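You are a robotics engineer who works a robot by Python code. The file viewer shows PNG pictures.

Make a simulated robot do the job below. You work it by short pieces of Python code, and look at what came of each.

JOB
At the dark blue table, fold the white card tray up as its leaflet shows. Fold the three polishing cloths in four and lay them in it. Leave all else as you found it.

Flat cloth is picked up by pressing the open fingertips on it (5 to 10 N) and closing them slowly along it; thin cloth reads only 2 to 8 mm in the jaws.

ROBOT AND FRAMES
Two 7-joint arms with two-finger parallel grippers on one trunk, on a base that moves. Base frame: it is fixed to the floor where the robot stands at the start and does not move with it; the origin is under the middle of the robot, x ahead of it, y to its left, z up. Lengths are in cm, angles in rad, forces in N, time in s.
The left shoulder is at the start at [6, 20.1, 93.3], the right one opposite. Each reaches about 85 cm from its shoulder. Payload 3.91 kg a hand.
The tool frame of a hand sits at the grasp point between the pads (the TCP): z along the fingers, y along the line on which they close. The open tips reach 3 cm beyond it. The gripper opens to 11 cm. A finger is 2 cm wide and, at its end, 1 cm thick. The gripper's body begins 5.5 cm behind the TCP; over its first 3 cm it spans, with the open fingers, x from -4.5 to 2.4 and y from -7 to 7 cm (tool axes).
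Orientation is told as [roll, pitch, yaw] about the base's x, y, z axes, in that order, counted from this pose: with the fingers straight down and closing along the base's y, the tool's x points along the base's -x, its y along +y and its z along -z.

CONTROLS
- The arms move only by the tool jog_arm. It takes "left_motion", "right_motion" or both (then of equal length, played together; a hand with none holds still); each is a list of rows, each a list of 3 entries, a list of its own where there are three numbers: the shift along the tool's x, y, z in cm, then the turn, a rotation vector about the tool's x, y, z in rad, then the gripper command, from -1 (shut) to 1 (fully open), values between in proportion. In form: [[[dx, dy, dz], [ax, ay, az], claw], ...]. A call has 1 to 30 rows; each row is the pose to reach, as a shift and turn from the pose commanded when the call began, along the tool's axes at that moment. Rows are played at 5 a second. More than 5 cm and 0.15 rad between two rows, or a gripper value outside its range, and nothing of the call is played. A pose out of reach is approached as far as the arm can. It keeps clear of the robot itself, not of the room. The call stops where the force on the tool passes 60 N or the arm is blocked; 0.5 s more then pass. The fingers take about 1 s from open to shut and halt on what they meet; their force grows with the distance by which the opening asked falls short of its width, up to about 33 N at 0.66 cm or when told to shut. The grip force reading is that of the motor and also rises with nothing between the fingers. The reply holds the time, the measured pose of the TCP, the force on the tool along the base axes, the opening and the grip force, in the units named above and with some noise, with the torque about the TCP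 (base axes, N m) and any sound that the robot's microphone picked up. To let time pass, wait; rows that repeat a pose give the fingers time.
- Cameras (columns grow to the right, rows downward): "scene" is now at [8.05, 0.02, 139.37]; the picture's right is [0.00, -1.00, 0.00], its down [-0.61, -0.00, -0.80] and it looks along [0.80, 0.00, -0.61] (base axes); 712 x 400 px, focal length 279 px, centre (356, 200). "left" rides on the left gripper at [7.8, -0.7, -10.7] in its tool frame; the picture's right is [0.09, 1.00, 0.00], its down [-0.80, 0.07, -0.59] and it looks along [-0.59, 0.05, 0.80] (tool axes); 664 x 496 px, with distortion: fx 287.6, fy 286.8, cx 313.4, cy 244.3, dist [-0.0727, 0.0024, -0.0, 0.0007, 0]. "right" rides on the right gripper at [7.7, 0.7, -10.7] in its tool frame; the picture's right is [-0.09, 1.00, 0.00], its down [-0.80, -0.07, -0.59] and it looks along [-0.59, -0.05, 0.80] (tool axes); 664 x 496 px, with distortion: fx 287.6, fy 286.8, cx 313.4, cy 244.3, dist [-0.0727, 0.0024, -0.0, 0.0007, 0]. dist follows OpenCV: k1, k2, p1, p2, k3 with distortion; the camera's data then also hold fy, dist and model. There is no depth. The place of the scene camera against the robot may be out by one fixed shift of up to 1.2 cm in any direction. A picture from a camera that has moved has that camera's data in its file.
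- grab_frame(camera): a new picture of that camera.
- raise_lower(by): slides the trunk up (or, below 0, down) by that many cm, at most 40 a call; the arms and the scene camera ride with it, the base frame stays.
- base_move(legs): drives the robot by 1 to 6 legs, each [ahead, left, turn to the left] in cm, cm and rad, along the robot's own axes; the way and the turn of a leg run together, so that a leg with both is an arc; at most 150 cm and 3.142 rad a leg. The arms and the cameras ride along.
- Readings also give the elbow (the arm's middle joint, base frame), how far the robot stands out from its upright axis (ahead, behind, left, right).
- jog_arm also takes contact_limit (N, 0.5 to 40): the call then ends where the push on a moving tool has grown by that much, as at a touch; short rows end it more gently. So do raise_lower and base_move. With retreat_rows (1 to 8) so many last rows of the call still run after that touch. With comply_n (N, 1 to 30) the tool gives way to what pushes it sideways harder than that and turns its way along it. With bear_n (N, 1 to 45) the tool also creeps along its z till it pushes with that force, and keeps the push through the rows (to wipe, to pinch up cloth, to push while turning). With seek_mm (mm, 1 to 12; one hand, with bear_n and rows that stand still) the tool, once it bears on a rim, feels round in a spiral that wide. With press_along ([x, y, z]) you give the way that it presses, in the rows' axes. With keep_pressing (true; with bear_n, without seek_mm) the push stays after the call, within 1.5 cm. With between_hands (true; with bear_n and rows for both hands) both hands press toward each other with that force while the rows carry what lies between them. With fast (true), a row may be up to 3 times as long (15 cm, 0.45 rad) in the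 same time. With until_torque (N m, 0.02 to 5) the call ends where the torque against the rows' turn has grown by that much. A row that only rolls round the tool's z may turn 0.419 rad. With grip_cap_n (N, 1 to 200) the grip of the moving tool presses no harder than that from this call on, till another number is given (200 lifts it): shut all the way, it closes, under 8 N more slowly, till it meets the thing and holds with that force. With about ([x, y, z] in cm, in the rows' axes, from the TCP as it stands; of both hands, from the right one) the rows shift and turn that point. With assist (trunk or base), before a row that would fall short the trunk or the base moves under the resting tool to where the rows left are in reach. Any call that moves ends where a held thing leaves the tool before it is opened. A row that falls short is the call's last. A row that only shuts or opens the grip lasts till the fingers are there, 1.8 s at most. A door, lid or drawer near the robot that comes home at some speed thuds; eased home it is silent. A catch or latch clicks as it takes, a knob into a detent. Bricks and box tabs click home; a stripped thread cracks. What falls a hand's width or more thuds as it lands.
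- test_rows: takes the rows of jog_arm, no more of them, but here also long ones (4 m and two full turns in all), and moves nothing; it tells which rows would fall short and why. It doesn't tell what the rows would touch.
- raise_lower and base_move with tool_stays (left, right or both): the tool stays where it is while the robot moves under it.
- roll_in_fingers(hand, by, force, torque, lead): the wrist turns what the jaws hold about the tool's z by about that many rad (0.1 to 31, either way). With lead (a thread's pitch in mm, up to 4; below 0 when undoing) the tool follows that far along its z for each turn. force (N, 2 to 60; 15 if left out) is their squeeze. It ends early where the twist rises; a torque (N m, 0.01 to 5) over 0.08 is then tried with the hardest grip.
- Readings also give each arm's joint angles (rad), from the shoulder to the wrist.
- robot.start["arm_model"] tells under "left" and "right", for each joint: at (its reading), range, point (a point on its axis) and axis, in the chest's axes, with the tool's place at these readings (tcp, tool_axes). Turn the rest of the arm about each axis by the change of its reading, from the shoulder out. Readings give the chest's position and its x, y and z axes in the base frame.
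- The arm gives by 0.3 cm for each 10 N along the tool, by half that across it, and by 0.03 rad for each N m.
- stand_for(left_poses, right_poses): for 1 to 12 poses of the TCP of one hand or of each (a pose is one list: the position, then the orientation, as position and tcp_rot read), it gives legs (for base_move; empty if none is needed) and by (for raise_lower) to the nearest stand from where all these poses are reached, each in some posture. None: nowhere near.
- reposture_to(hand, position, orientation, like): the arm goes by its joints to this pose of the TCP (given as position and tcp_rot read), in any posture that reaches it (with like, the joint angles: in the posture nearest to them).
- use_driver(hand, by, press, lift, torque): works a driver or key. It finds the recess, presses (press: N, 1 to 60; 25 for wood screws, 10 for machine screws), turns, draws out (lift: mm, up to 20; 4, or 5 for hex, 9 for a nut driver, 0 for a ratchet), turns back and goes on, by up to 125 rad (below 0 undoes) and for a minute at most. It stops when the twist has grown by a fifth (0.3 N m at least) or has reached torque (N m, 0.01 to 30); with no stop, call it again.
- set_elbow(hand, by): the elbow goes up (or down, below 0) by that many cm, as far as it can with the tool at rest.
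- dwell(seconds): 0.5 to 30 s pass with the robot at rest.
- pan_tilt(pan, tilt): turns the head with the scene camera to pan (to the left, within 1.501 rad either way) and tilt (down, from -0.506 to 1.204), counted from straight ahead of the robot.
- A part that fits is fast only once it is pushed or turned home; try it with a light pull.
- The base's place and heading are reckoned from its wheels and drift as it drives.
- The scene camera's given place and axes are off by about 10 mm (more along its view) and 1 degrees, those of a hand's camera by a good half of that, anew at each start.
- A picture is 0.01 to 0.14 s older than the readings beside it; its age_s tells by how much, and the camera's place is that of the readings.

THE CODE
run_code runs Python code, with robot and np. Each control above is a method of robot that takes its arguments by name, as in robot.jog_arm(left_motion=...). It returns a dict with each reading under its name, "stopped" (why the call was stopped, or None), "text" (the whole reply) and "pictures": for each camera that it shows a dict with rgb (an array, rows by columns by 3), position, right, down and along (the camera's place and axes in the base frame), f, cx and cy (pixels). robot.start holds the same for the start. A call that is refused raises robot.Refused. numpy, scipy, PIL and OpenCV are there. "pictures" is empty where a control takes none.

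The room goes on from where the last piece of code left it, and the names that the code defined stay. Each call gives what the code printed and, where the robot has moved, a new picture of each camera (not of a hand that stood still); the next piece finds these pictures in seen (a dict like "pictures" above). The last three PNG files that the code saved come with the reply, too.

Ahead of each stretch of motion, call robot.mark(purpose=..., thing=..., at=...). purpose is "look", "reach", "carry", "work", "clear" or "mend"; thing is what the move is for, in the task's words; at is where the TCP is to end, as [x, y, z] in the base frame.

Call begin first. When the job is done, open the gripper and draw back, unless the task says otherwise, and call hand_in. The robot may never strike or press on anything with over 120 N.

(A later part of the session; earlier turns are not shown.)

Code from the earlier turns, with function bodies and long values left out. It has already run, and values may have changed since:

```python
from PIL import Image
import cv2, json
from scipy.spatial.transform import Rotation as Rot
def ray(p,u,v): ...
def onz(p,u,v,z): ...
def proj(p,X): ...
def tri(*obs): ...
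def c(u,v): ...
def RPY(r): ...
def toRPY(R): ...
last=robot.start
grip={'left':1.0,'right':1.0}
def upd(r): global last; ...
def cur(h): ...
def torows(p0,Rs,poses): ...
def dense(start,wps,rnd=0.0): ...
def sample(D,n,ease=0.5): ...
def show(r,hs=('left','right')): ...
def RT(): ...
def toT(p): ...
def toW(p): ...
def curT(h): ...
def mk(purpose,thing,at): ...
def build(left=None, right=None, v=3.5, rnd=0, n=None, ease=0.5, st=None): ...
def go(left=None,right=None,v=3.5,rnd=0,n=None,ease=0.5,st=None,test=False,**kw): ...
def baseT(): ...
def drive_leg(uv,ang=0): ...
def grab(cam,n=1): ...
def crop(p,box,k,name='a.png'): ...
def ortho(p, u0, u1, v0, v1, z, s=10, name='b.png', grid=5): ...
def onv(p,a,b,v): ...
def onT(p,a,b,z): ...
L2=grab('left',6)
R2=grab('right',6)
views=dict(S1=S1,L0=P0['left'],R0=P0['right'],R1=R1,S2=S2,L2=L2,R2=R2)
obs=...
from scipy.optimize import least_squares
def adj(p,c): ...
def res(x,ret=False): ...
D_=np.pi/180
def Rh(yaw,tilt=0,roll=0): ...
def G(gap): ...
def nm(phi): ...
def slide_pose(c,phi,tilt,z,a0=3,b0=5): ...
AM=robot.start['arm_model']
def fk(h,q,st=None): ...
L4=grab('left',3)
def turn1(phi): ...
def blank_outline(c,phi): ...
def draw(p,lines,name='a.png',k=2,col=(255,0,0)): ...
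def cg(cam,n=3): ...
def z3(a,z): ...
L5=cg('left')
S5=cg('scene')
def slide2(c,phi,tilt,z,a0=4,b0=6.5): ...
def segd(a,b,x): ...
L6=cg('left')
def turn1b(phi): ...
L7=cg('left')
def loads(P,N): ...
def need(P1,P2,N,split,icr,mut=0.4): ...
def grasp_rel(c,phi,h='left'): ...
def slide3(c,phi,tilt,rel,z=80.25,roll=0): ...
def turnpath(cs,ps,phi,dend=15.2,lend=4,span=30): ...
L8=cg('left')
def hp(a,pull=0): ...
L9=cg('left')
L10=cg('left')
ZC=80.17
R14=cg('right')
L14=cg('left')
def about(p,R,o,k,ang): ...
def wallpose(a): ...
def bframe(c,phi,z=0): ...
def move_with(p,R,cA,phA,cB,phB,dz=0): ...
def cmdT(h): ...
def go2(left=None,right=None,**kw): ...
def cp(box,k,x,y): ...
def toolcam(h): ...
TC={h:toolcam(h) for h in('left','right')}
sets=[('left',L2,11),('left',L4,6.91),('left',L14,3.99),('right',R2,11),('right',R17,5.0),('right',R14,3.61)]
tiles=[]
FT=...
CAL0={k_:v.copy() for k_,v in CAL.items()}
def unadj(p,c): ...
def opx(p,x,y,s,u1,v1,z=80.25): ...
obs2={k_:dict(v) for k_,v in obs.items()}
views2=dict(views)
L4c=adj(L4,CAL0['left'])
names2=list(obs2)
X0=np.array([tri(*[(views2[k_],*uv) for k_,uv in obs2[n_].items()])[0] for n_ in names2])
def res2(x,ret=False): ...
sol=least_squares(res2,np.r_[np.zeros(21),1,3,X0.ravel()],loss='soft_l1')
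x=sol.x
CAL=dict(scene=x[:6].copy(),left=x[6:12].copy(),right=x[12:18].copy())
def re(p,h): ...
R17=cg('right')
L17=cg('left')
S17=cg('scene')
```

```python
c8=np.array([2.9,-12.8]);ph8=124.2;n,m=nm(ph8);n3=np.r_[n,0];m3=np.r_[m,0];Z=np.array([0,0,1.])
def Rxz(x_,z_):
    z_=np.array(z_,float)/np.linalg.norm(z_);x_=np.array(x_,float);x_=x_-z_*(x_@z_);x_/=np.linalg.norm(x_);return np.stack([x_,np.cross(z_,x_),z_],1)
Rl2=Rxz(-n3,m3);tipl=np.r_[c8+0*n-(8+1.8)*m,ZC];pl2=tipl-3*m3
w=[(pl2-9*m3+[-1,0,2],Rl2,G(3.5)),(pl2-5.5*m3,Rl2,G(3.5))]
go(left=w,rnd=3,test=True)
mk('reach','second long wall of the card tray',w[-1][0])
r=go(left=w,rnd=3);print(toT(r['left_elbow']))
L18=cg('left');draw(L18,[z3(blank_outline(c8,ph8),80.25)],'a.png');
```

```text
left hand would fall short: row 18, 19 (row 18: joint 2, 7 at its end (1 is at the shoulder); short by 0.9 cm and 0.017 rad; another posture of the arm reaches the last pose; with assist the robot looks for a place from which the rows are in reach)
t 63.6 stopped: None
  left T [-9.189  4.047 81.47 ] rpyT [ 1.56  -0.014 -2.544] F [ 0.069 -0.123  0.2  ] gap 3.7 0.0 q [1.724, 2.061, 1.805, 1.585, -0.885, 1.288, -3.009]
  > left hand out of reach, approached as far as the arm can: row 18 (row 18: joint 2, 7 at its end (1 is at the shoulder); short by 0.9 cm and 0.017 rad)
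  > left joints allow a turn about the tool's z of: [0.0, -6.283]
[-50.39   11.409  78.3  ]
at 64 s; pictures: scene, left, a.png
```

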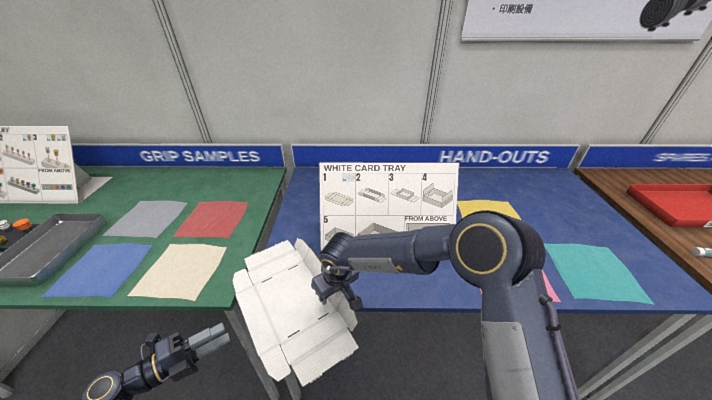

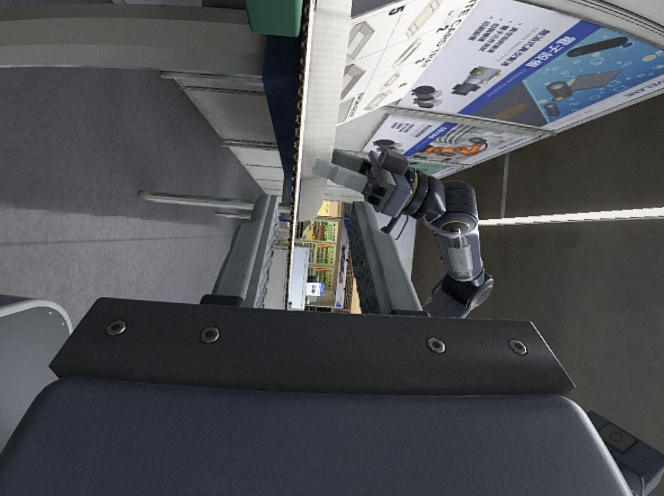

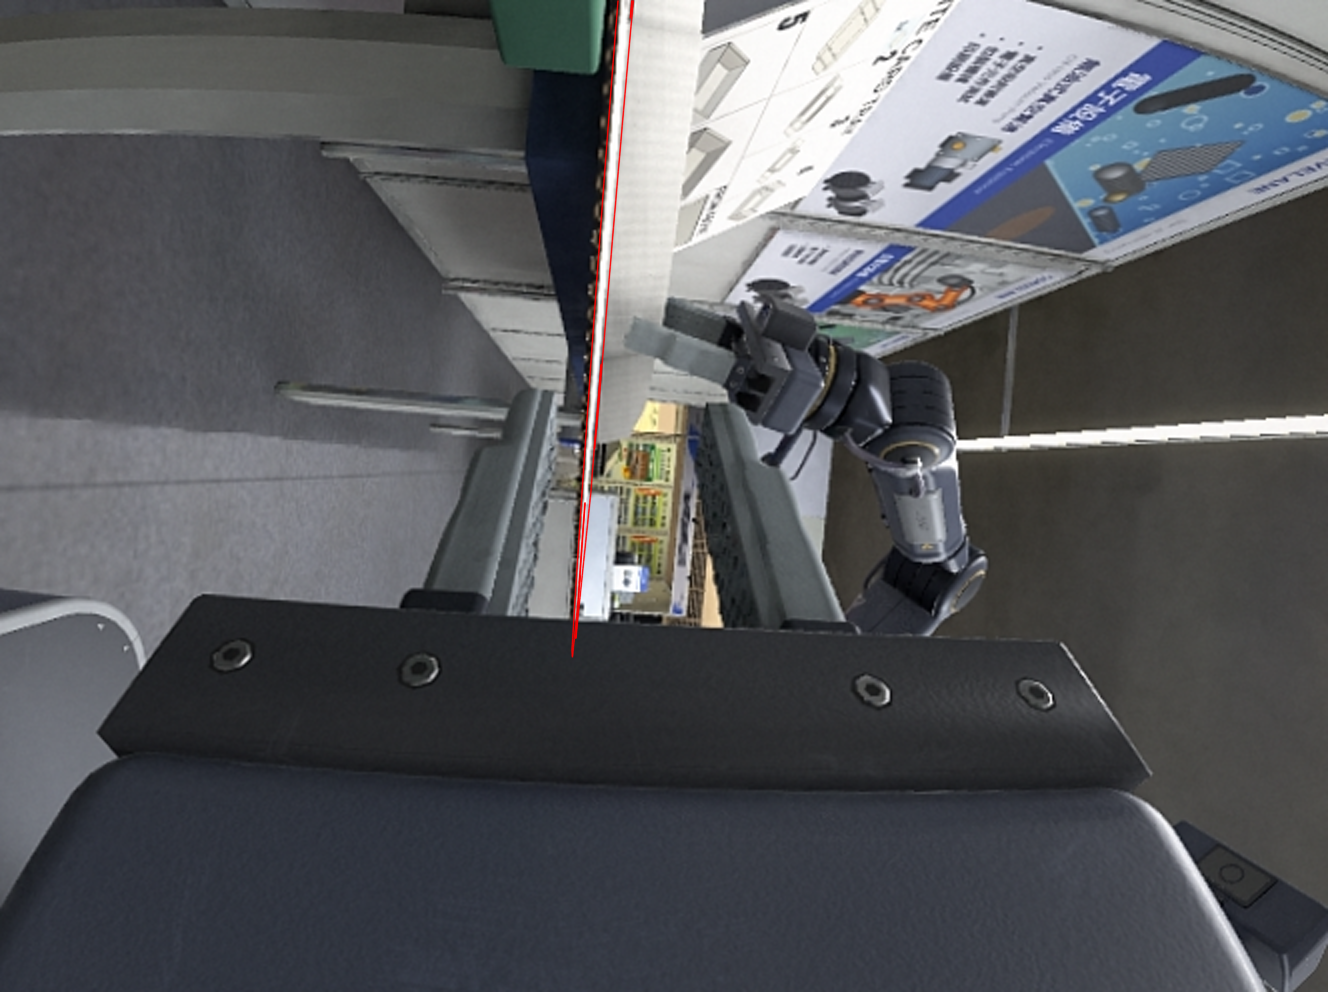

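```python
def fkj(h,q,st=None):
    st=st or last;m_=AM[h];Rm=np.eye(3);t=np.zeros(3);pts=[];ax=[]
    for i in range(7):
        p_=np.array(m_['point'][i]);a=np.array(m_['axis'][i]);a=a/np.linalg.norm(a)
        pts.append(Rm@p_+t);ax.append(Rm@a);th=q[i]-m_['at'][i]
        K=np.array([[0,-a[2],a[1]],[a[2],0,-a[0]],[-a[1],a[0],0]]);Ri=np.eye(3)+np.sin(th)*K+(1-np.cos(th))*K@K
        t=t+Rm@(p_-Ri@p_);Rm=Rm@Ri
    C=RT().T@np.array(st['chest axes']).T;o=toT(st['chest position'])
    P=o+C@(Rm@np.array(m_['tcp'])+t);pts=np.array([o+C@a for a in pts]);ax=np.array([C@a for a in ax])
    Jm=np.vstack([np.cross(ax,P-pts).T,ax.T*20])
    return P,C@Rm@np.array(m_['tool_axes']).T,pts,Jm
def ik(h,p,R,q0,it=60,st=None,center=0.0):
    q=np.array(q0,float);lim=np.array(AM[h]['range'])
    for i in range(it):
        P,Rr,pts,Jm=fkj(h,q,st);e=np.r_[p-P,20*Rot.from_matrix(R@Rr.T).as_rotvec()]
        if np.linalg.norm(e)<0.02: break
        e=e*min(1,5/np.linalg.norm(e));q=np.clip(q+Jm.T@np.linalg.solve(Jm@Jm.T+0.5*np.eye(6),e),lim[:,0],lim[:,1])
    return q,np.linalg.norm(e),pts
def margin(h,q):
    lim=np.array(AM[h]['range']);return min((q-lim[:,0]).min(),(lim[:,1]-q).min())
def follow(h,q,poses,st=None):
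    mg=9;worst=0;qs=[]
    for p,R,g in poses:
        q,e,pts=ik(h,p,R,q,25,st);mg=min(mg,margin(h,q));worst=max(worst,e);qs.append(q)
    return mg,worst,qs
def sols(h,p,R,nseed=40,st=None):
    rng=np.random.default_rng(0);lim=np.array(AM[h]['range']);out=[]
    for i in range(nseed):
        q,e,pts=ik(h,p,R,rng.uniform(lim[:,0],lim[:,1])*0.8,80,st)
        if e<0.1 and all(np.abs(q-o_[0]).max()>0.35 for o_ in out): out.append((q,pts[3]))
    return out
o2=np.r_[c8-8*m,ZC];k2=-n3
print(about(pl2,Rl2,o2,k2,90)[1][:,2])
c9=np.array([3.2,-29.]);ph9=180
p90,R90=about(pl2,Rl2,o2,k2,90)
seq=[(pl2,Rl2,0)]+[(*about(pl2,Rl2,o2,k2,a),0) for a in range(6,91,6)]+[(*move_with(p90,R90,c8,ph8,c8+(c9-c8)*t,ph8+(ph9-ph8)*t),0) for t in np.linspace(0.1,1,10)]
qn=np.array(last['left_joint angles'])
for q,e in sols('left',pl2-7*m3,Rl2,80):
    mg,wo,qs=follow('left',q,seq);print(q.round(2),e.round(0),'margin %.2f err %.1f'%(mg,wo),qs[15].round(1),qs[-1].round(1))
```

```text
[ 0. -0. -1.]
[ 1.69  1.67  1.32  1.54  2.86 -1.03 -0.33] [-50.  20.  89.] margin 0.02 err 0.0 [ 0.3  0.7  0.3  1.6  2.4 -0.9  1. ] [-0.3  0.9  0.2  1.6  2.5 -0.9  2.4]
[ 0.62  1.16 -0.5   1.54 -1.68 -1.81 -1.37] [-21.  11. 110.] margin 0.31 err 0.0 [-0.6  1.1 -1.2  1.6 -2.3 -1.  -0.1] [-1.1  1.4 -1.3  1.6 -2.1 -1.1  1.3]
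[ 1.55  1.37  0.94  1.54 -2.86 -1.03 -0.74] [-45.  23.  98.] margin 0.00 err 0.0 [-0.4  0.9 -0.8  1.6 -2.9 -0.8  0.3] [-1.   1.2 -0.9  1.6 -2.5 -0.9  1.5]
[0.97 1.08 0.01 1.54 1.13 1.48 1.87] [-29.  18. 110.] margin 0.00 err 5.0 [-0.7  1.2 -1.2  1.6  0.9  1.   3. ] [-1.2  1.9 -1.8  1.6  1.6  1.6  3. ]
[1.31 1.16 0.52 1.54 0.75 1.2  2.07] [-38.  22. 106.] margin 0.00 err 5.0 [-0.7  1.2 -1.2  1.6  0.9  1.   3. ] [-1.2  1.9 -1.8  1.6  1.6  1.6  3. ]
[1.54 1.35 0.92 1.54 0.31 1.04 2.38] [-45.  23.  99.] margin 0.00 err 5.0 [-0.7  1.2 -1.2  1.6  0.9  1.   3. ] [-1.2  1.9 -1.8  1.6  1.6  1.6  3. ]
[-1.61 -1.35 -2.24  1.54  0.33  1.04  2.36] [-44.  23.  99.] margin 0.00 err 5.0 [-2.3 -0.6 -2.6  1.8 -0.8  0.8  3. ] [-2.3 -0.3 -2.6  2.3 -0.8 -0.3  3. ]
[-1.59 -1.37 -2.2   1.54 -2.86 -1.03 -0.74] [-45.  23.  98.] margin 0.00 err 5.0 [-2.3 -0.6 -2.6  1.5 -2.9 -0.9  0.7] [-2.3 -0.6 -2.6  1.8 -2.9 -0.6  2.4]
[ 1.72  1.95  1.63  1.54  2.43 -1.18 -0.03] [-50.  14.  81.] margin 0.07 err 0.0 [ 0.7  1.   1.   1.6  1.9 -1.3  1.3] [ 0.1  1.1  0.9  1.6  1.9 -1.2  2.8]
[ 1.13  1.1   0.25  1.54 -2.17 -1.34 -1.2 ] [-33.  20. 108.] margin 0.00 err 0.0 [-0.4  0.9 -0.8  1.6 -2.9 -0.8  0.3] [-1.   1.2 -0.9  1.6 -2.5 -0.9  1.5]
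[-1.79 -1.19 -2.55  1.54 -2.46 -1.16 -1.02] [-39.  22. 105.] margin 0.00 err 5.0 [-2.3 -0.6 -2.6  1.5 -2.9 -0.9  0.7] [-2.3 -0.6 -2.6  1.8 -2.9 -0.6  2.4]
[ 0.53  1.22 -0.66  1.54  1.57  1.93  1.77] [-18.   8. 109.] margin 0.00 err 5.0 [-0.7  1.2 -1.3  1.6  1.   1.1  2.9] [-1.2  1.9 -1.8  1.6  1.6  1.6  3. ]
[ 1.69  1.66  1.31  1.54 -0.26  1.03  2.8 ] [-50.  20.  89.] margin 0.00 err 5.0 [-0.7  1.2 -1.2  1.6  0.9  1.   3. ] [-1.2  1.9 -1.8  1.6  1.6  1.6  3. ]
at 64 s; pictures: none, as the robot has not moved
```

```python
Rl2=Rxz(n3,m3)
pc,Rc=curT('left')
def rollz(R,a): return R@Rot.from_rotvec([0,0,a*D_]).as_matrix()
pre=pl2-6*m3
w0=[(pc+(pre-pc)*t,rollz(Rc,-179*t),G(3.5)) for t in(0.33,0.66)]+[(pre,Rl2,G(3.5))]
print([x_[1][:,0].round(2) for x_ in w0])
p90,R90=about(pl2,Rl2,o2,k2,90)
seq=w0+[(pl2,Rl2,0)]+[(*about(pl2,Rl2,o2,k2,a),0) for a in range(15,91,15)]+[(*move_with(p90,R90,c8,ph8,c8+(c9-c8)*t,ph8+(ph9-ph8)*t),0) for t in np.linspace(0.25,1,4)]
def test(h,poses):
    t=robot.test_rows(**{h+'_motion':torows(*curT(h),poses)})['text'];print(t);return 'every row is in reach' in t
test('left',seq)
mg,wo,qs=follow('left',qn,sample(dense((pc,Rc,0),seq),60,0));print(mg,wo,[q.round(1) for q in qs[::10]])
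```

```text
[array([ 0.41,  0.29, -0.86]), array([-0.41, -0.26, -0.88]), array([-0.83, -0.56,  0.  ])]
left hand would fall short: row 13, 14 (row 13: the arm would meet the other arm; short by 4.5 cm and 0.209 rad; the last pose is in reach with the trunk moved by -35.0 cm; with assist the robot looks for a place from which the rows are in reach)
0.011308912521362124 0.015041111347449914 [array([ 1.7,  2. ,  1.8,  1.6, -0.9,  1.3, -2.9]), array([ 1.7,  1.9,  1.6,  1.6, -0.7,  1.2, -2.1]), array([ 1.7,  1.7,  1.4,  1.6, -0.4,  1. , -1.3]), array([ 1.6,  1.6,  1.2,  1.5, -0.1,  1. , -0.5]), array([ 1.2,  0.9,  0.9,  1.8, -0.2,  0.5,  0. ]), array([ 0.1,  0.7,  0.1,  1.7, -0.6,  0.8,  1.1])]
at 64 s; pictures: scene
```

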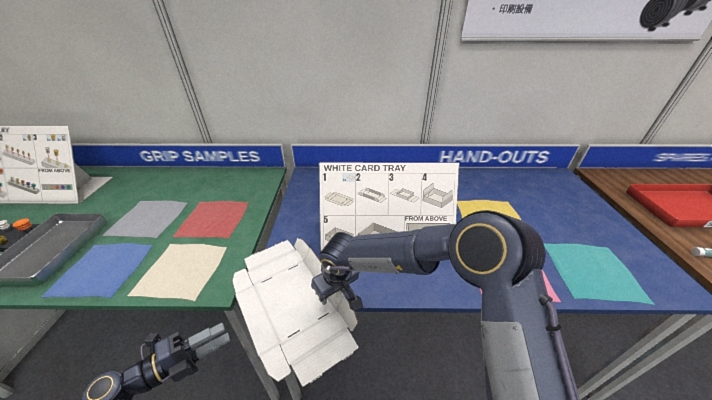

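```python
mk('mend','second long wall of the card tray',pl2)
ang=np.array([12,33,56,79,102,125,148,168,179])
rows=[[[0,0,0],[0,0,float(-a*D_)],G(3.5)] for a in ang]
Rr=rollz(Rc,-179)
poses=sample(dense((pc,Rr,G(3.5)),[(pl2-5*m3,Rl2,G(3.5)),(pl2,Rl2,G(2.4))],1),7)+[(pl2,Rl2,-1)]
rows+=torows(pc,Rc,poses)
t=robot.test_rows(left_motion=rows)['text'];print(t)
if 'every row' in t:
    r=upd(robot.jog_arm(left_motion=rows));grip['left']=-1;show(r,['left']);print(pl2)
    L19=cg('left');S19=cg('scene');draw(S19,[z3(blank_outline(c8,ph8),80.25)],'a.png',3);
```

```text
every row is in reach
t 67.7 stopped: None
  left T [-4.282 -2.238 80.19 ] rpyT [-1.571  0.     0.603] F [ 0.289 -0.081 -0.1  ] gap 0.21 32.8 q [1.501, 1.513, 1.073, 1.6, 0.115, 0.824, -0.623]
  > left joints allow a turn about the tool's z of: [2.967, -4.189]
[-4.295 -2.213 80.17 ]
at 68 s; pictures: scene, left
```

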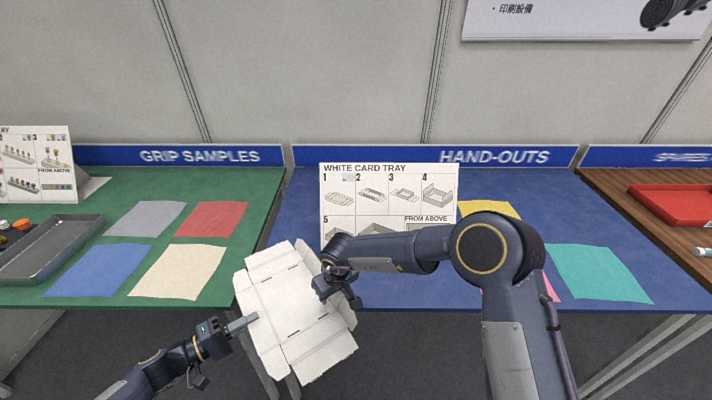

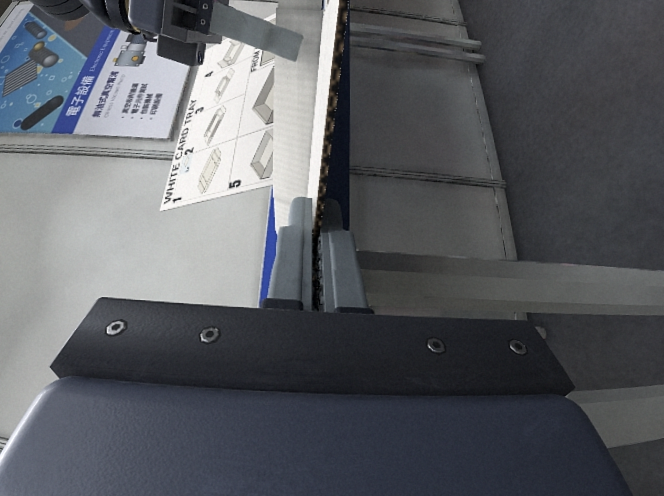

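```python
ZB=80.27
Rr=Rh(ph8-90,12);s_=np.sign(Rr[:,1]@m3);off=Rr@np.array([1,s_*2.5,3])
def pusher(a,bp,h): return (np.r_[c8+a*n+(8+bp)*m,ZB+h]-off,Rr,G(5))
pc,Rc=curT('right');q=pc+Rc@np.array([1,s_*2.5,3]);print((q[:2]-c8)@n,(q[:2]-c8)@m-8,q[2]-ZB)
w=[pusher(6,3.3,2.6),pusher(2,3.2,3.6),pusher(2,1.5,3.9)]+[pusher(2,4*np.cos(t*D_),0.15+4*np.sin(t*D_)) for t in(90,105,120,135,150,165,174)]
ok=test('right',w)
mk('work','first long wall of the card tray',w[-1][0])
if ok:
    r=go2(right=w,rnd=0.4,n=18,ease=0.2,contact_limit=16)
    pc,Rc=curT('right');q=pc+Rc@np.array([1,s_*2.5,3]);print((q[:2]-c8)@n,(q[:2]-c8)@m-8,q[2]-ZB)
    L20=cg('left');crop(L20,(150,0,450,300),4,'a.png')
```

```text
7.7185410868347475 3.4891657641912044 1.592166965264127
every row is in reach
t 74.0 stopped: stopped in row 17 (right hand): the force on the tool changed by as much as was asked; the commanded pose now lies on the row's line, as far along as the tool got
  right T [  2.834 -15.581  86.21 ] rpyT [-0.024 -0.213  0.596] F [ 1.776 -3.301  3.1  ] gap 5.04 1.8 q [-0.428, 1.244, 0.407, 1.089, 2.279, -1.002, -2.662]
  > right joints allow a turn about the tool's z of: [5.934, -0.349]
  > stopped in row 17 (right hand): the force on the tool changed by as much as was asked; the commanded pose now lies on the row's line, as far along as the tool got
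1.9762599638865386 -3.165968146326894 2.855886417866813
at 74 s; pictures: scene, right, a.png
```

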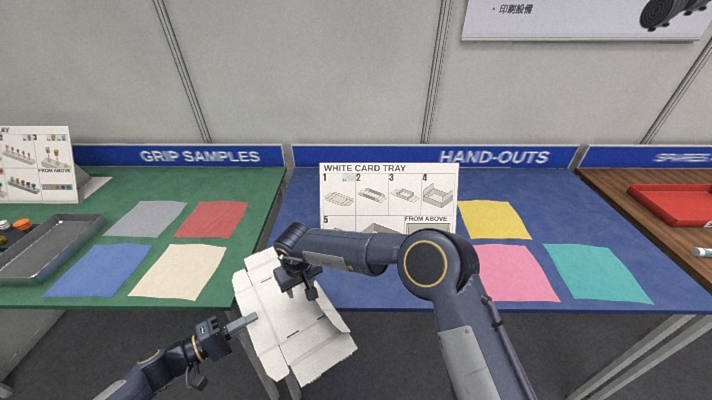

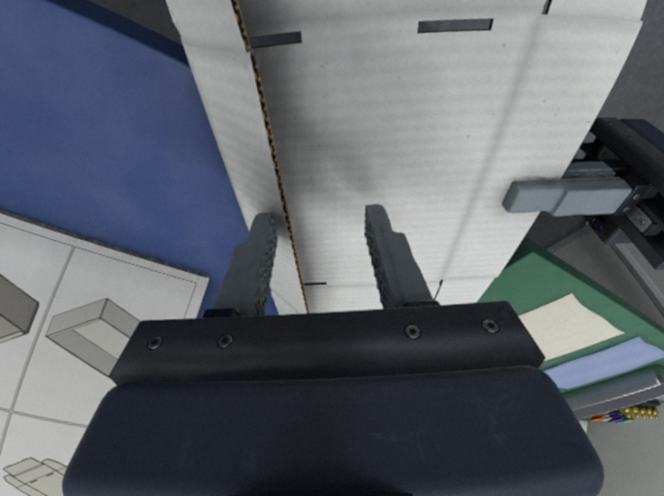

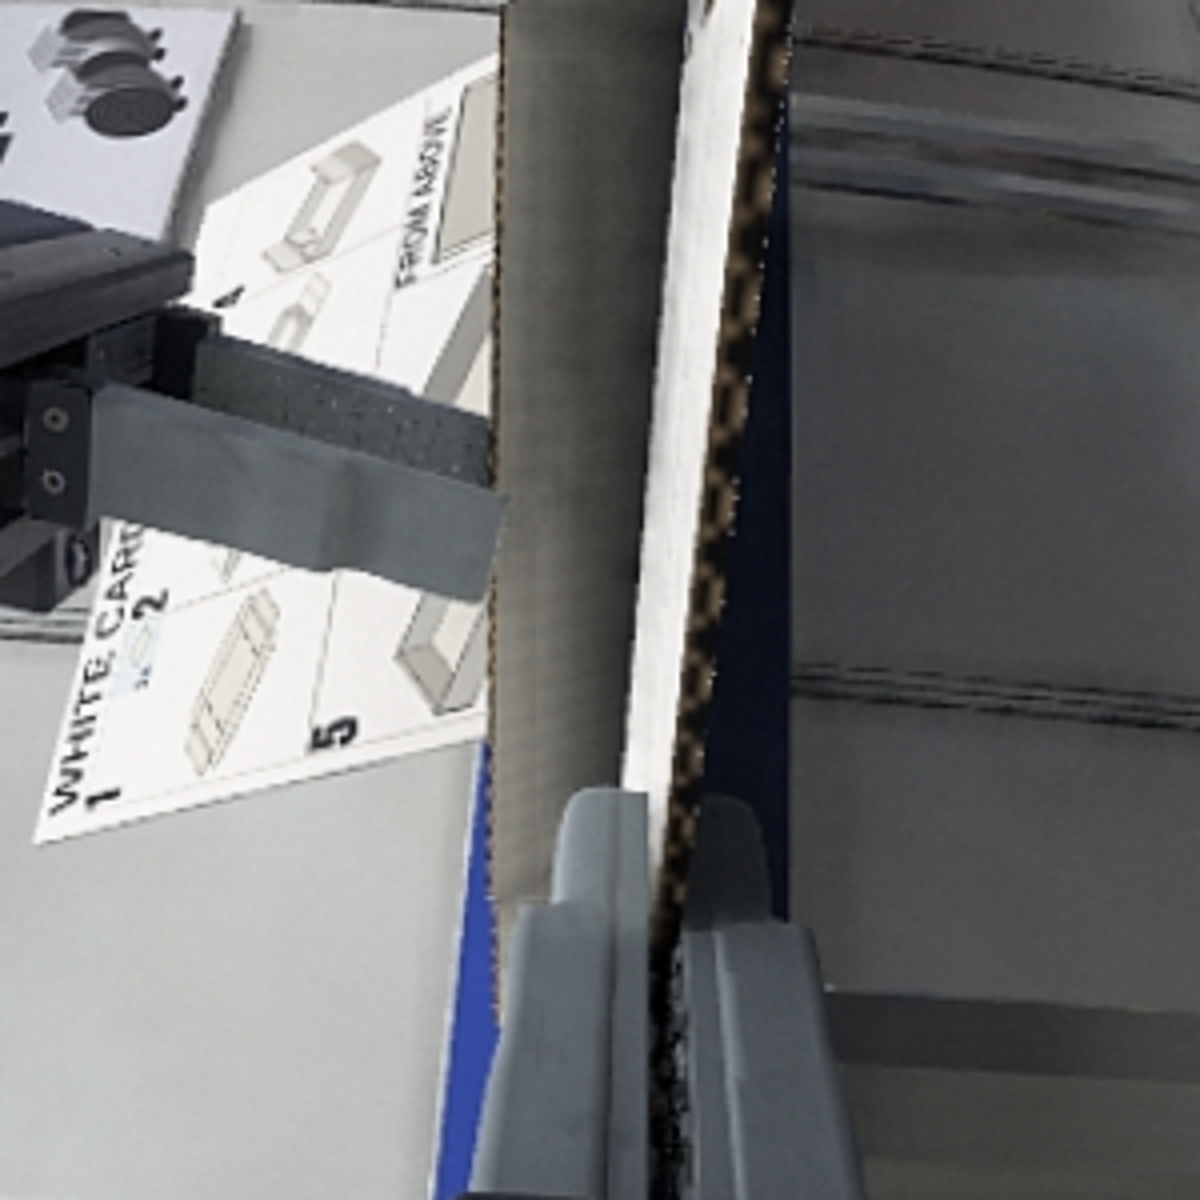

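```python
w=[pusher(2,-2.0,3.7),pusher(2,-0.3,4.6),pusher(2,1.2,6.5)]
mk('clear','first long wall of the card tray',w[-1][0])
r=go2(right=w,rnd=0.4,n=6)
R21=cg('right');L21=cg('left')
def box_lines(c,phi,w1=0,w2=0,ears=(0,0,0,0),ends=((0,0,0),(0,0,0)),z=80.27):
    # w1: wall at +b, w2: wall at -b; ears (+b nose,+b tail,-b nose,-b tail); ends (nose, tail) each (outer, spine, inner)
    o,A=bframe(np.array(c,float),phi,z);Ls=[];Aa,Bb,Hw=10.05,8.0,5.0
    Ls.append([(Aa,Bb,0),(-Aa,Bb,0),(-Aa,-Bb,0),(Aa,-Bb,0),(Aa,Bb,0)])
    for sa in(1,-1):
        for sb in(1,-1): Ls.append([(sa*9.55,sb*2.6,0),(sa*9.55,sb*5.8,0)])
    for i,(sb,wa) in enumerate(((1,w1),(-1,w2))):
        up=np.array([0,sb*np.cos(wa*D_),np.sin(wa*D_)]);nin=np.array([0,-sb*np.sin(wa*D_),np.cos(wa*D_)])
        b0=np.array([0,sb*Bb,0]);e=np.array([9.95,0,0])
        Ls.append([b0+e,b0+e+Hw*up,b0-e+Hw*up,b0-e])
        for j,sa in enumerate((1,-1)):
            ea=ears[2*i+j]*D_;dv=sa*np.cos(ea)*np.array([1.,0,0])+np.sin(ea)*nin;r0=b0+sa*e
            Ls.append([r0+s*dv+t*up for s,t in((0,.15),(6.9,.15),(7.2,.7),(7.2,3.3),(5.0,4.6),(0,4.85))])
    for sa,(t1,t2,t3) in zip((1,-1),ends):
        P=np.array([sa*(Aa+0.05),0,0]);an=0
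        for t,l,hw in((t1,5.2,7.95),(t2,0.55,7.6),(t3,5.0,7.45)):
            an+=t*D_;Q=P+l*np.array([sa*np.cos(an),0,np.sin(an)]);e=np.array([0,hw,0]);Ls.append([P+e,Q+e,Q-e,P-e]);P=Q
    return [np.array(l,float)@A.T+o for l in Ls]
im=draw(R21,box_lines(c8,ph8,60),None);
p_=dict(R21);im2=draw(R21,box_lines(c8,ph8,75),None,col=(0,200,0));Image.fromarray(np.where((im2!=cv2.resize(R21['rgb'],None,fx=2,fy=2,interpolation=cv2.INTER_CUBIC)).any(2)[...,None],im2,im)[:700]).save('a.png')
```

```text
t 75.6 stopped: None
  right T [  5.332 -19.344  89.77 ] rpyT [ 0.016 -0.21   0.596] F [0.632 0.031 0.2  ] gap 5.0 0.0 q [-0.33, 1.175, 0.469, 1.07, 2.316, -1.07, -2.789]
  > right joints allow a turn about the tool's z of: [5.934, -0.175]
at 76 s; pictures: scene, right, a.png
```

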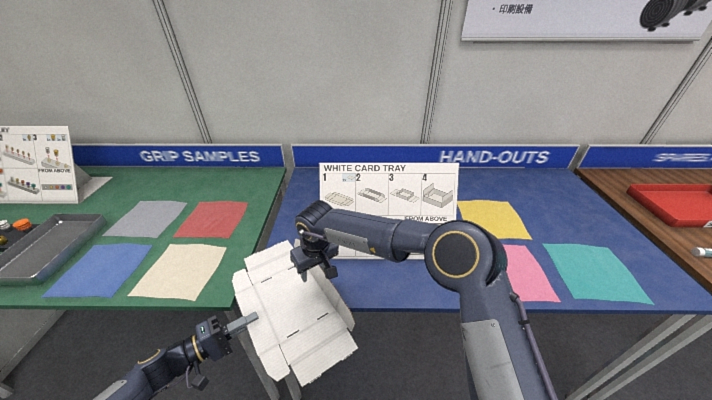

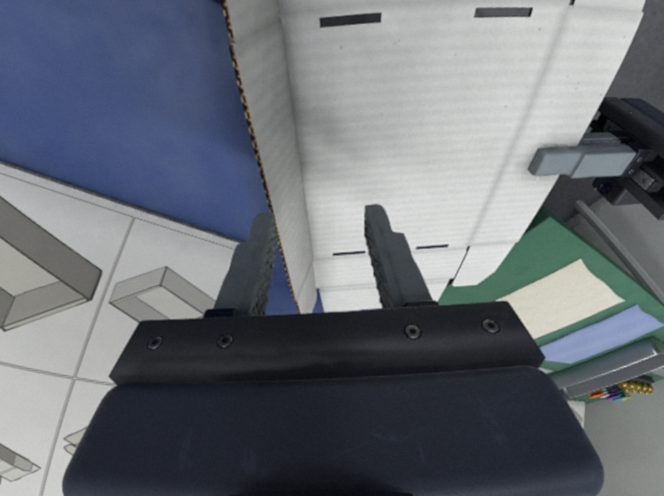

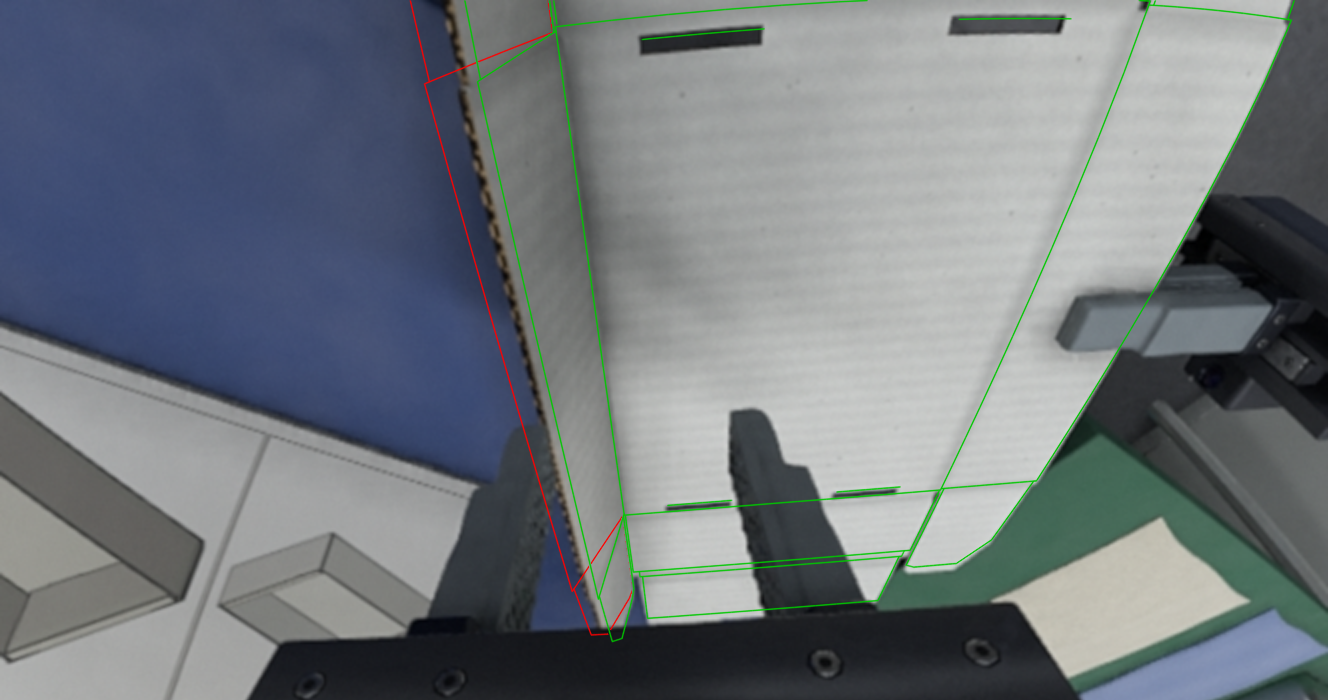

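```python
pc,Rc=curT('right')
w=[(pc+[-3,-4,6],Rc,G(5)),([-12,-42,103],Rh(10,15),G(5))]
ok=test('right',w)
mk('clear','first long wall of the card tray',w[-1][0])
r=go2(right=w,rnd=3)
pt,Rt=np.array([-6,-54,103.]),Rh(70,15)
q,e,pts=ik('right',pt,Rt,[-0.2,0.3,0,1.6,-0.4,1.2,-0.8]);print(q,e,pts[3])
q0=np.array(last['right_joint angles'])
print([ (fkj('right',q0+(q-q0)*t)[0]).round(0) for t in np.linspace(0,1,7)])
```

```text
every row is in reach
t 78.1 stopped: None
  right T [-11.977 -41.996 103.   ] rpyT [-0.002 -0.262  0.175] F [ 0.674 -0.189  0.2  ] gap 5.0 0.1 q [-0.017, 0.201, 0.506, 1.998, 2.539, -0.969, -2.503]
  > right joints allow a turn about the tool's z of: [5.585, -0.524]
[ 0.034  0.266  0.011  1.688 -0.116  1.098 -1.21 ] 0.0011697125119137426 [-36.734 -62.47  133.972]
[array([-12., -42., 103.]), array([ -2., -44., 108.]), array([  4., -43., 113.]), array([  5., -41., 115.]), array([  3., -41., 113.]), array([ -1., -45., 108.]), array([ -6., -54., 103.])]
at 78 s; pictures: scene, right
```

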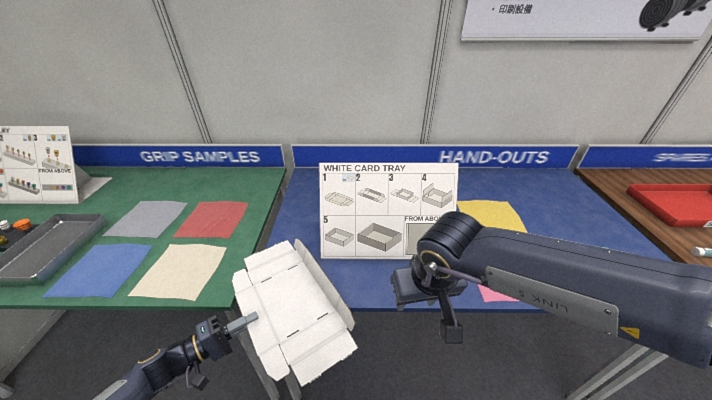

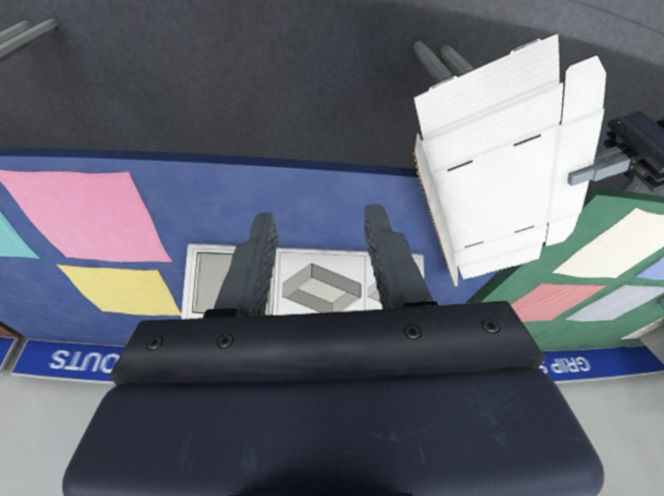

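```python
mk('reach','first long wall of the card tray',pt)
r=upd(robot.reposture_to(hand='right',position=list(map(float,toW(pt))),orientation=list(map(float,toRPY(RT()@Rt))),like=list(map(float,q))));show(r,['right'])
pl,Rl=curT('left');o2=np.r_[c8-8*m,80.22]
def wp2(a):
    p,R=about(pl,Rl,o2,k2,a);return p+[0,0,0.3*min(1,a/60)],R,-1
w=[wp2(a) for a in range(6,139,6)]
ok=test('left',w)
if ok:
    mk('work','second long wall of the card tray',w[-1][0])
    r=go2(left=w,v=3.4,contact_limit=15,ease=0.3)
    R22=cg('right');crop(R22,(250,0,664,330),3,'a.png')
```

```text
t 82.0 stopped: None
  right T [ -6.013 -54.04  103.05 ] rpyT [ 0.002 -0.262  1.223] F [ 0.562  0.154 -0.2  ] gap 5.0 0.1 q [-0.003, 0.26, -0.033, 1.689, -0.101, 1.101, -1.223]
every row is in reach
t 87.4 stopped: None
  left T [ 0.521 -9.191 83.94 ] rpyT [ 0.836 -0.007  0.596] F [ 0.99  -0.173  1.   ] gap 0.21 33.5 q [-0.3, 1.239, -0.297, 1.075, -0.606, 1.59, 1.019]
  > left joints allow a turn about the tool's z of: [4.189, -2.793]
at 87 s; pictures: scene, right, left, a.png
```

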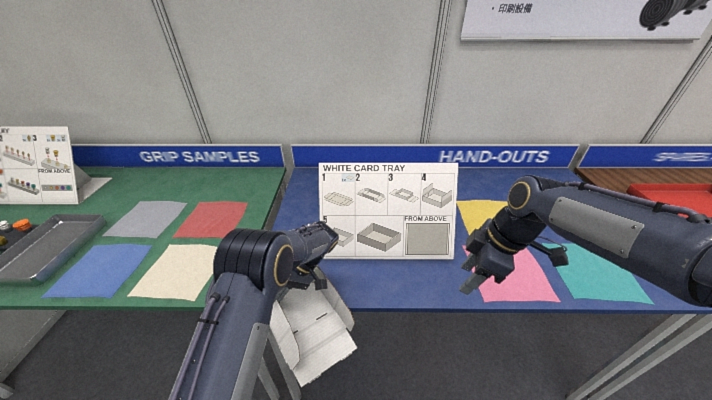

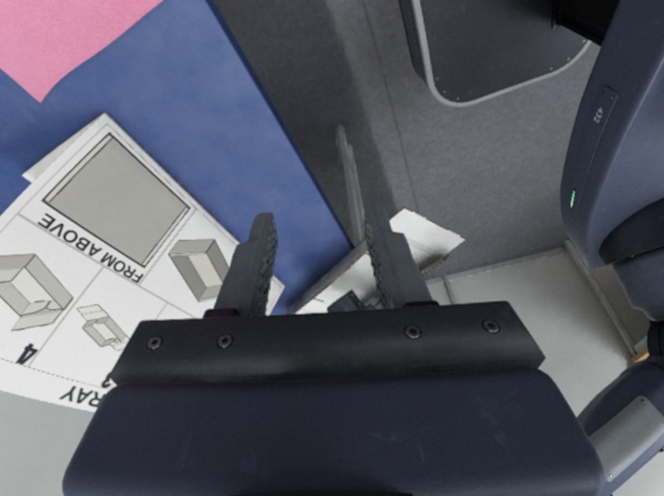

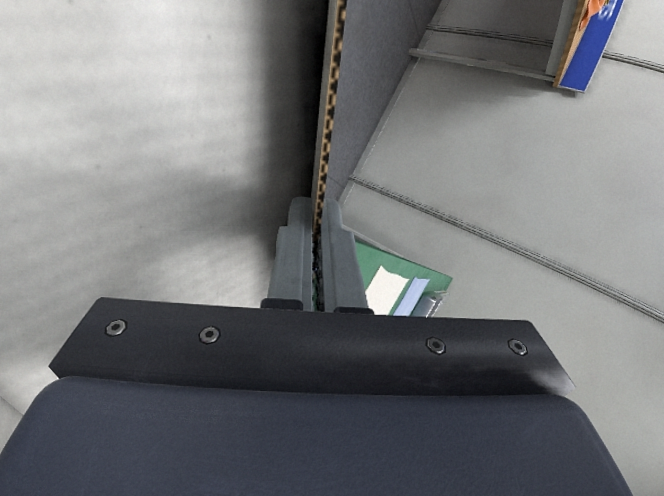

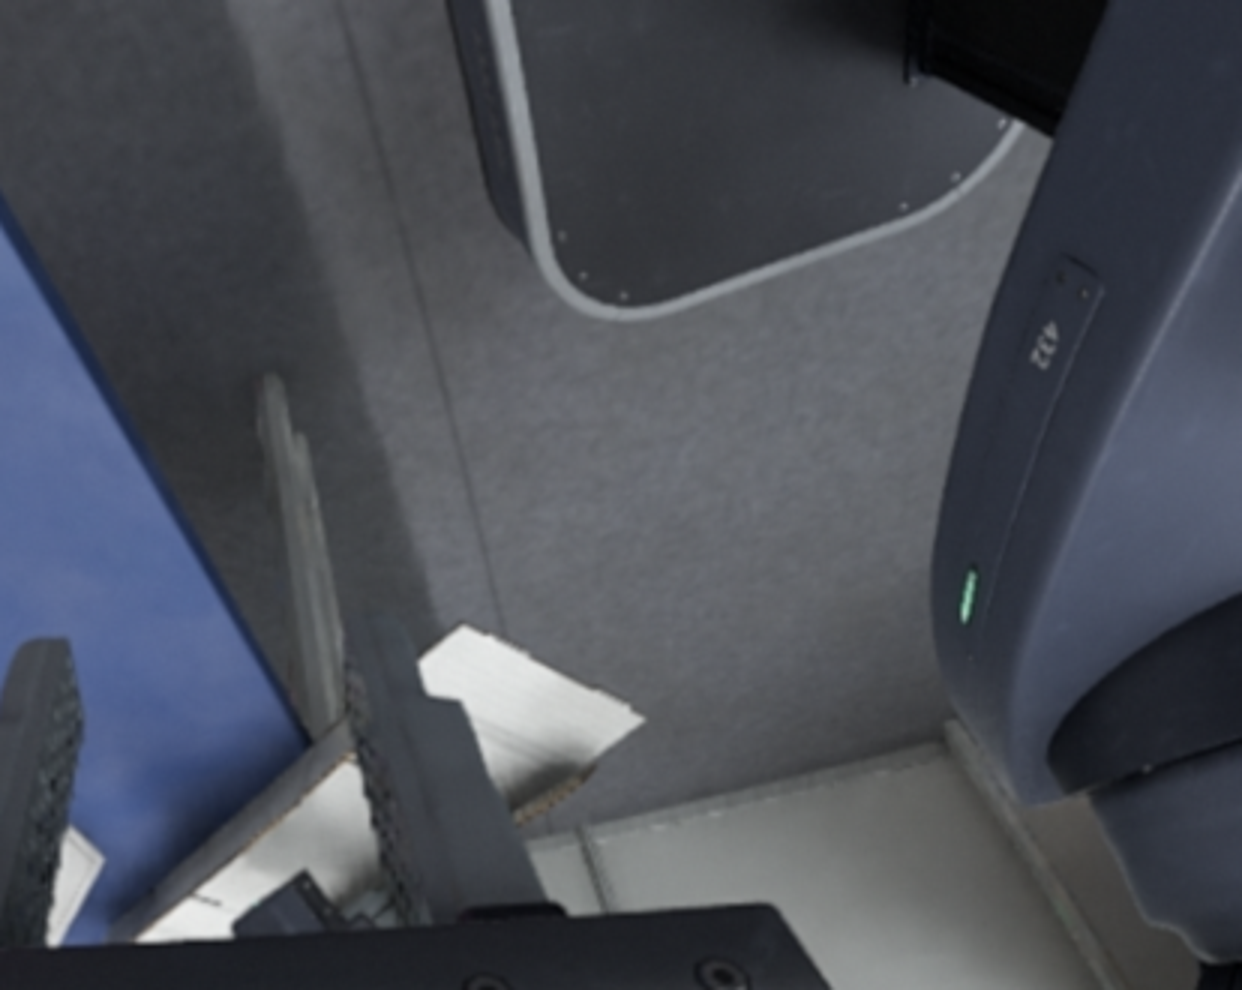

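```python
upd(robot.dwell(seconds=2))
c9=np.array([3.2,-31.]);ph9=180
p90,R90,_=wp2(90)
w=[wp2(a) for a in range(130,89,-8)]
for t in np.linspace(0.1,1,10):
    w.append((*move_with(p90,R90,c8,ph8,c8+(c9-c8)*t**1.25,ph8+(ph9-ph8)*t,0.3*np.sin(np.pi*t)),-1))
ok=test('left',w)
if ok:
    mk('carry','white card tray',w[-1][0])
    r=go2(left=w,v=2.6,rnd=0.6)
    S23=cg('scene');im=draw(S23,box_lines(c9,ph9,71,90),None,4);Image.fromarray(im[700:1600,800:2200]).save('a.png')
    R23=cg('right');draw(R23,box_lines(c9,ph9,71,90),'b.png');
```

```text
every row is in reach
t 94.4 stopped: None
  left T [ -4.882 -30.898  85.29 ] rpyT [ 0.012 -0.01   1.57 ] F [ 0.058 -0.535  0.6  ] gap 0.21 32.7 q [-0.623, 0.937, -0.248, 1.585, -0.162, 0.815, 2.147]
  > left joints allow a turn about the tool's z of: [5.76, -1.745]
at 94 s; pictures: scene, left, a.png, b.png
```

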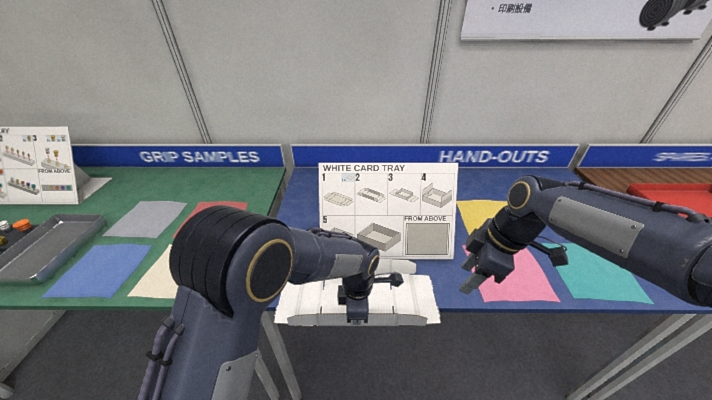

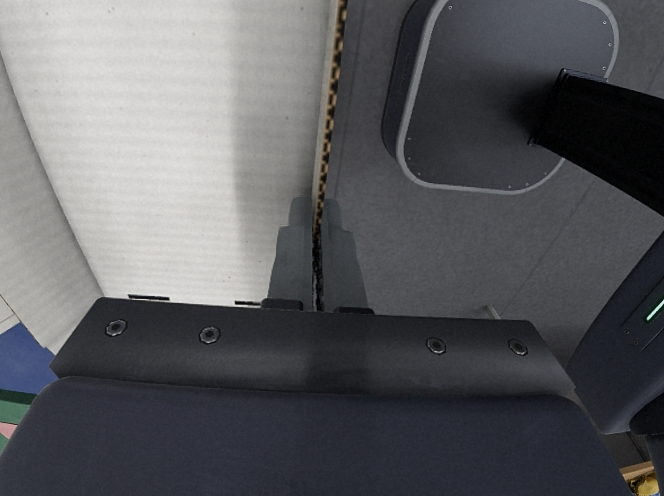

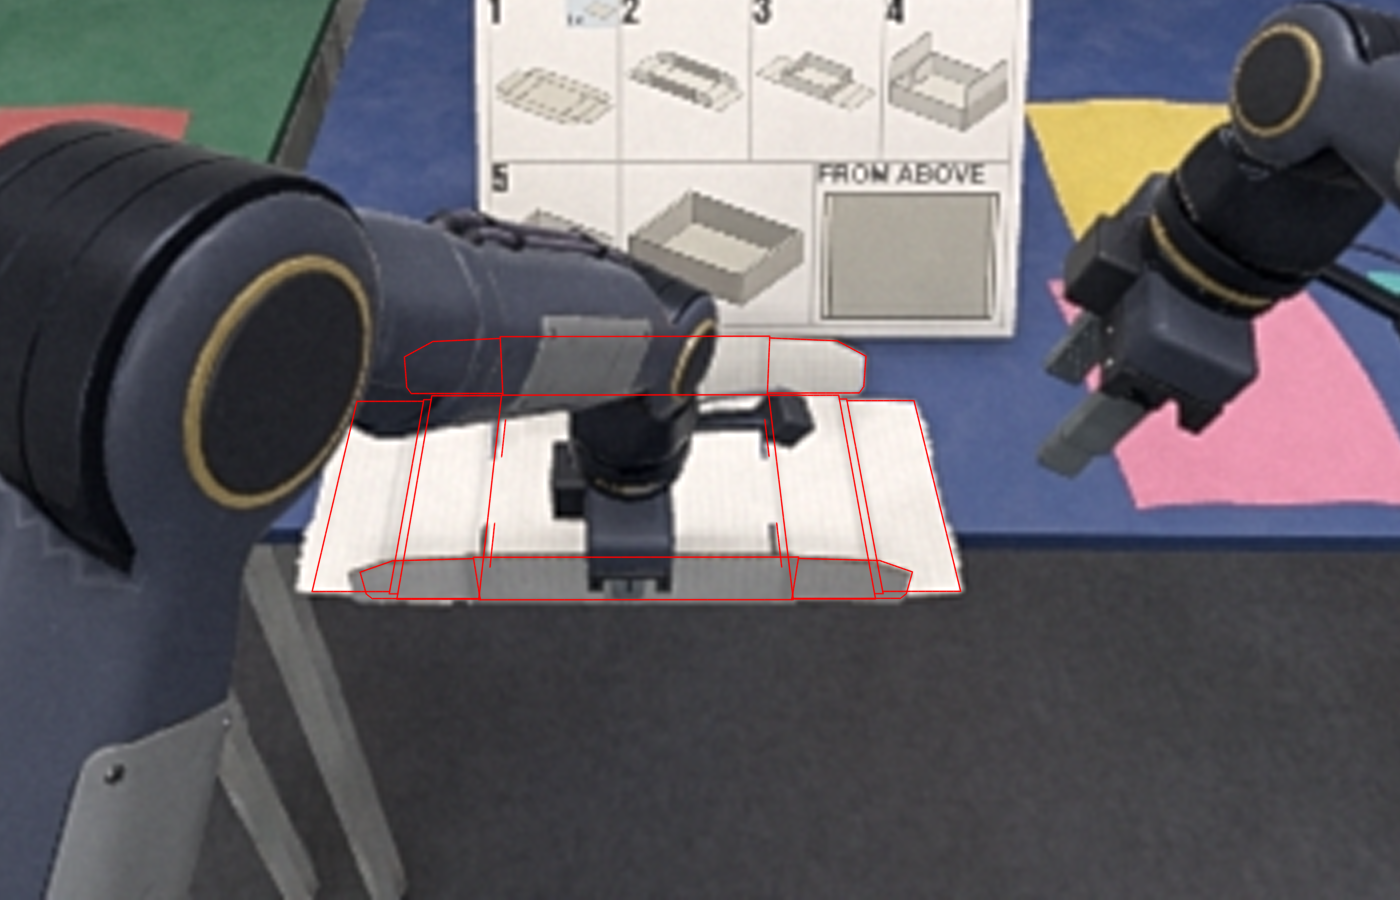

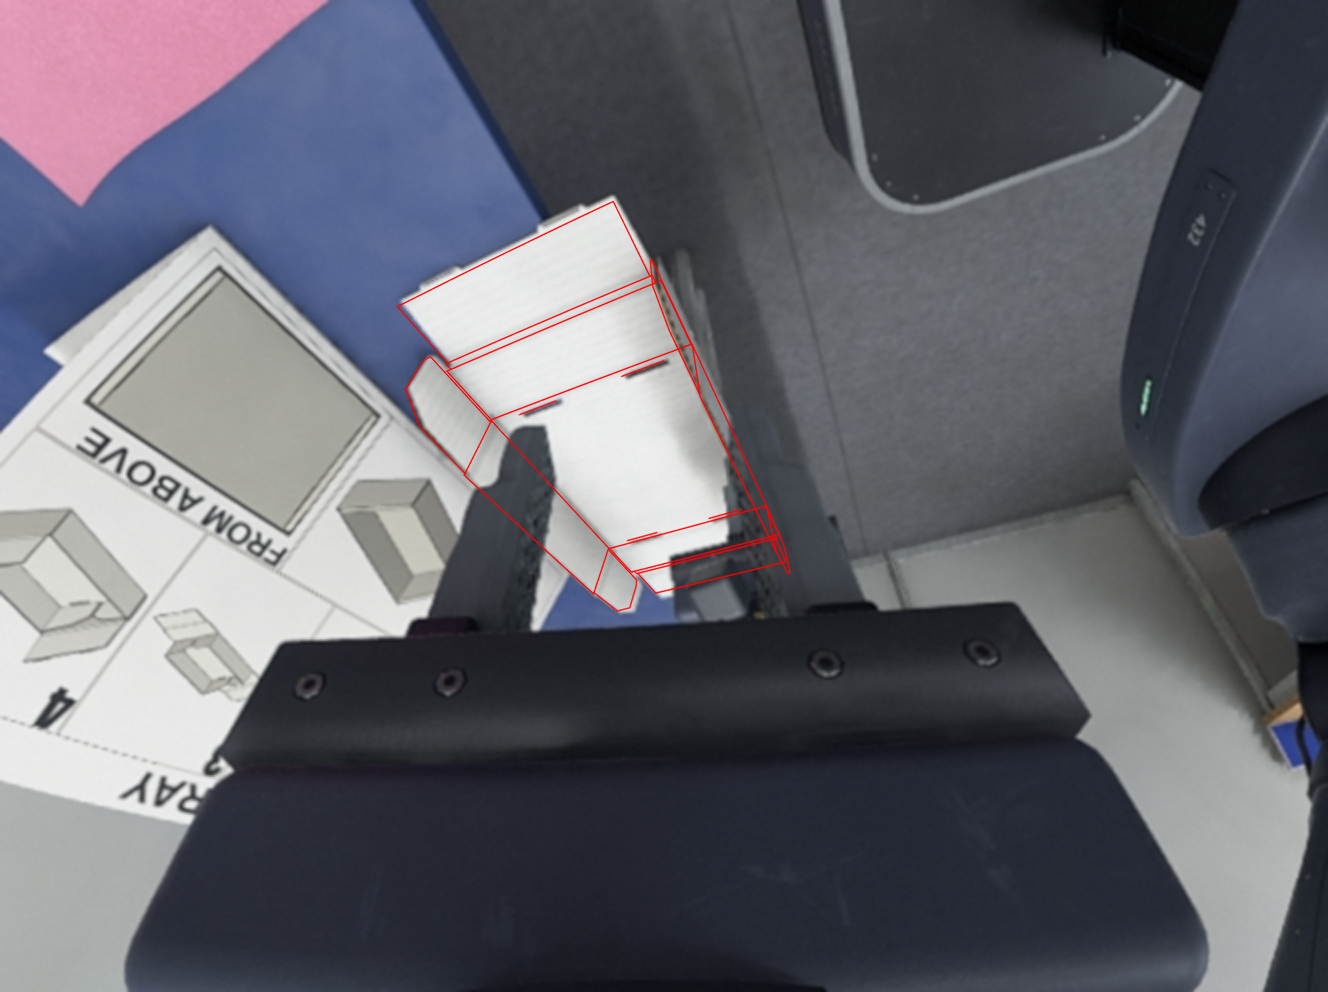

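```python
cb=np.array([3.1,-30.9]);phb=180.0
def PB(a,b,h):
    n,m=nm(phb);return np.r_[cb+a*n+b*m,ZB+h]
def tipp(P,R,g): return (P-3*R[:,2],R,g)
Rhr=Rh(90,20)
w=[tipp(PB(7.5,8.5,10),Rhr,G(5)),tipp(PB(5,8.5,2.0),Rhr,G(5))]
ok=test('right',w)
if ok:
    mk('reach','back long wall of the card tray',w[-1][0])
    r=go2(right=w,rnd=2,v=3.2)
    R24=cg('right');draw(R24,box_lines(cb,phb,71,90),'b.png');
```

```text
every row is in reach
t 97.1 stopped: None
  right T [ 11.66  -36.911  85.03 ] rpyT [ 0.002 -0.342  1.565] F [ 0.647 -0.285 -0.1  ] gap 5.0 0.1 q [-0.068, 1.134, 0.127, 0.97, -0.143, 1.042, -1.368]
  > right joints allow a turn about the tool's z of: [4.887, -1.92]
at 97 s; pictures: scene, right, b.png
```

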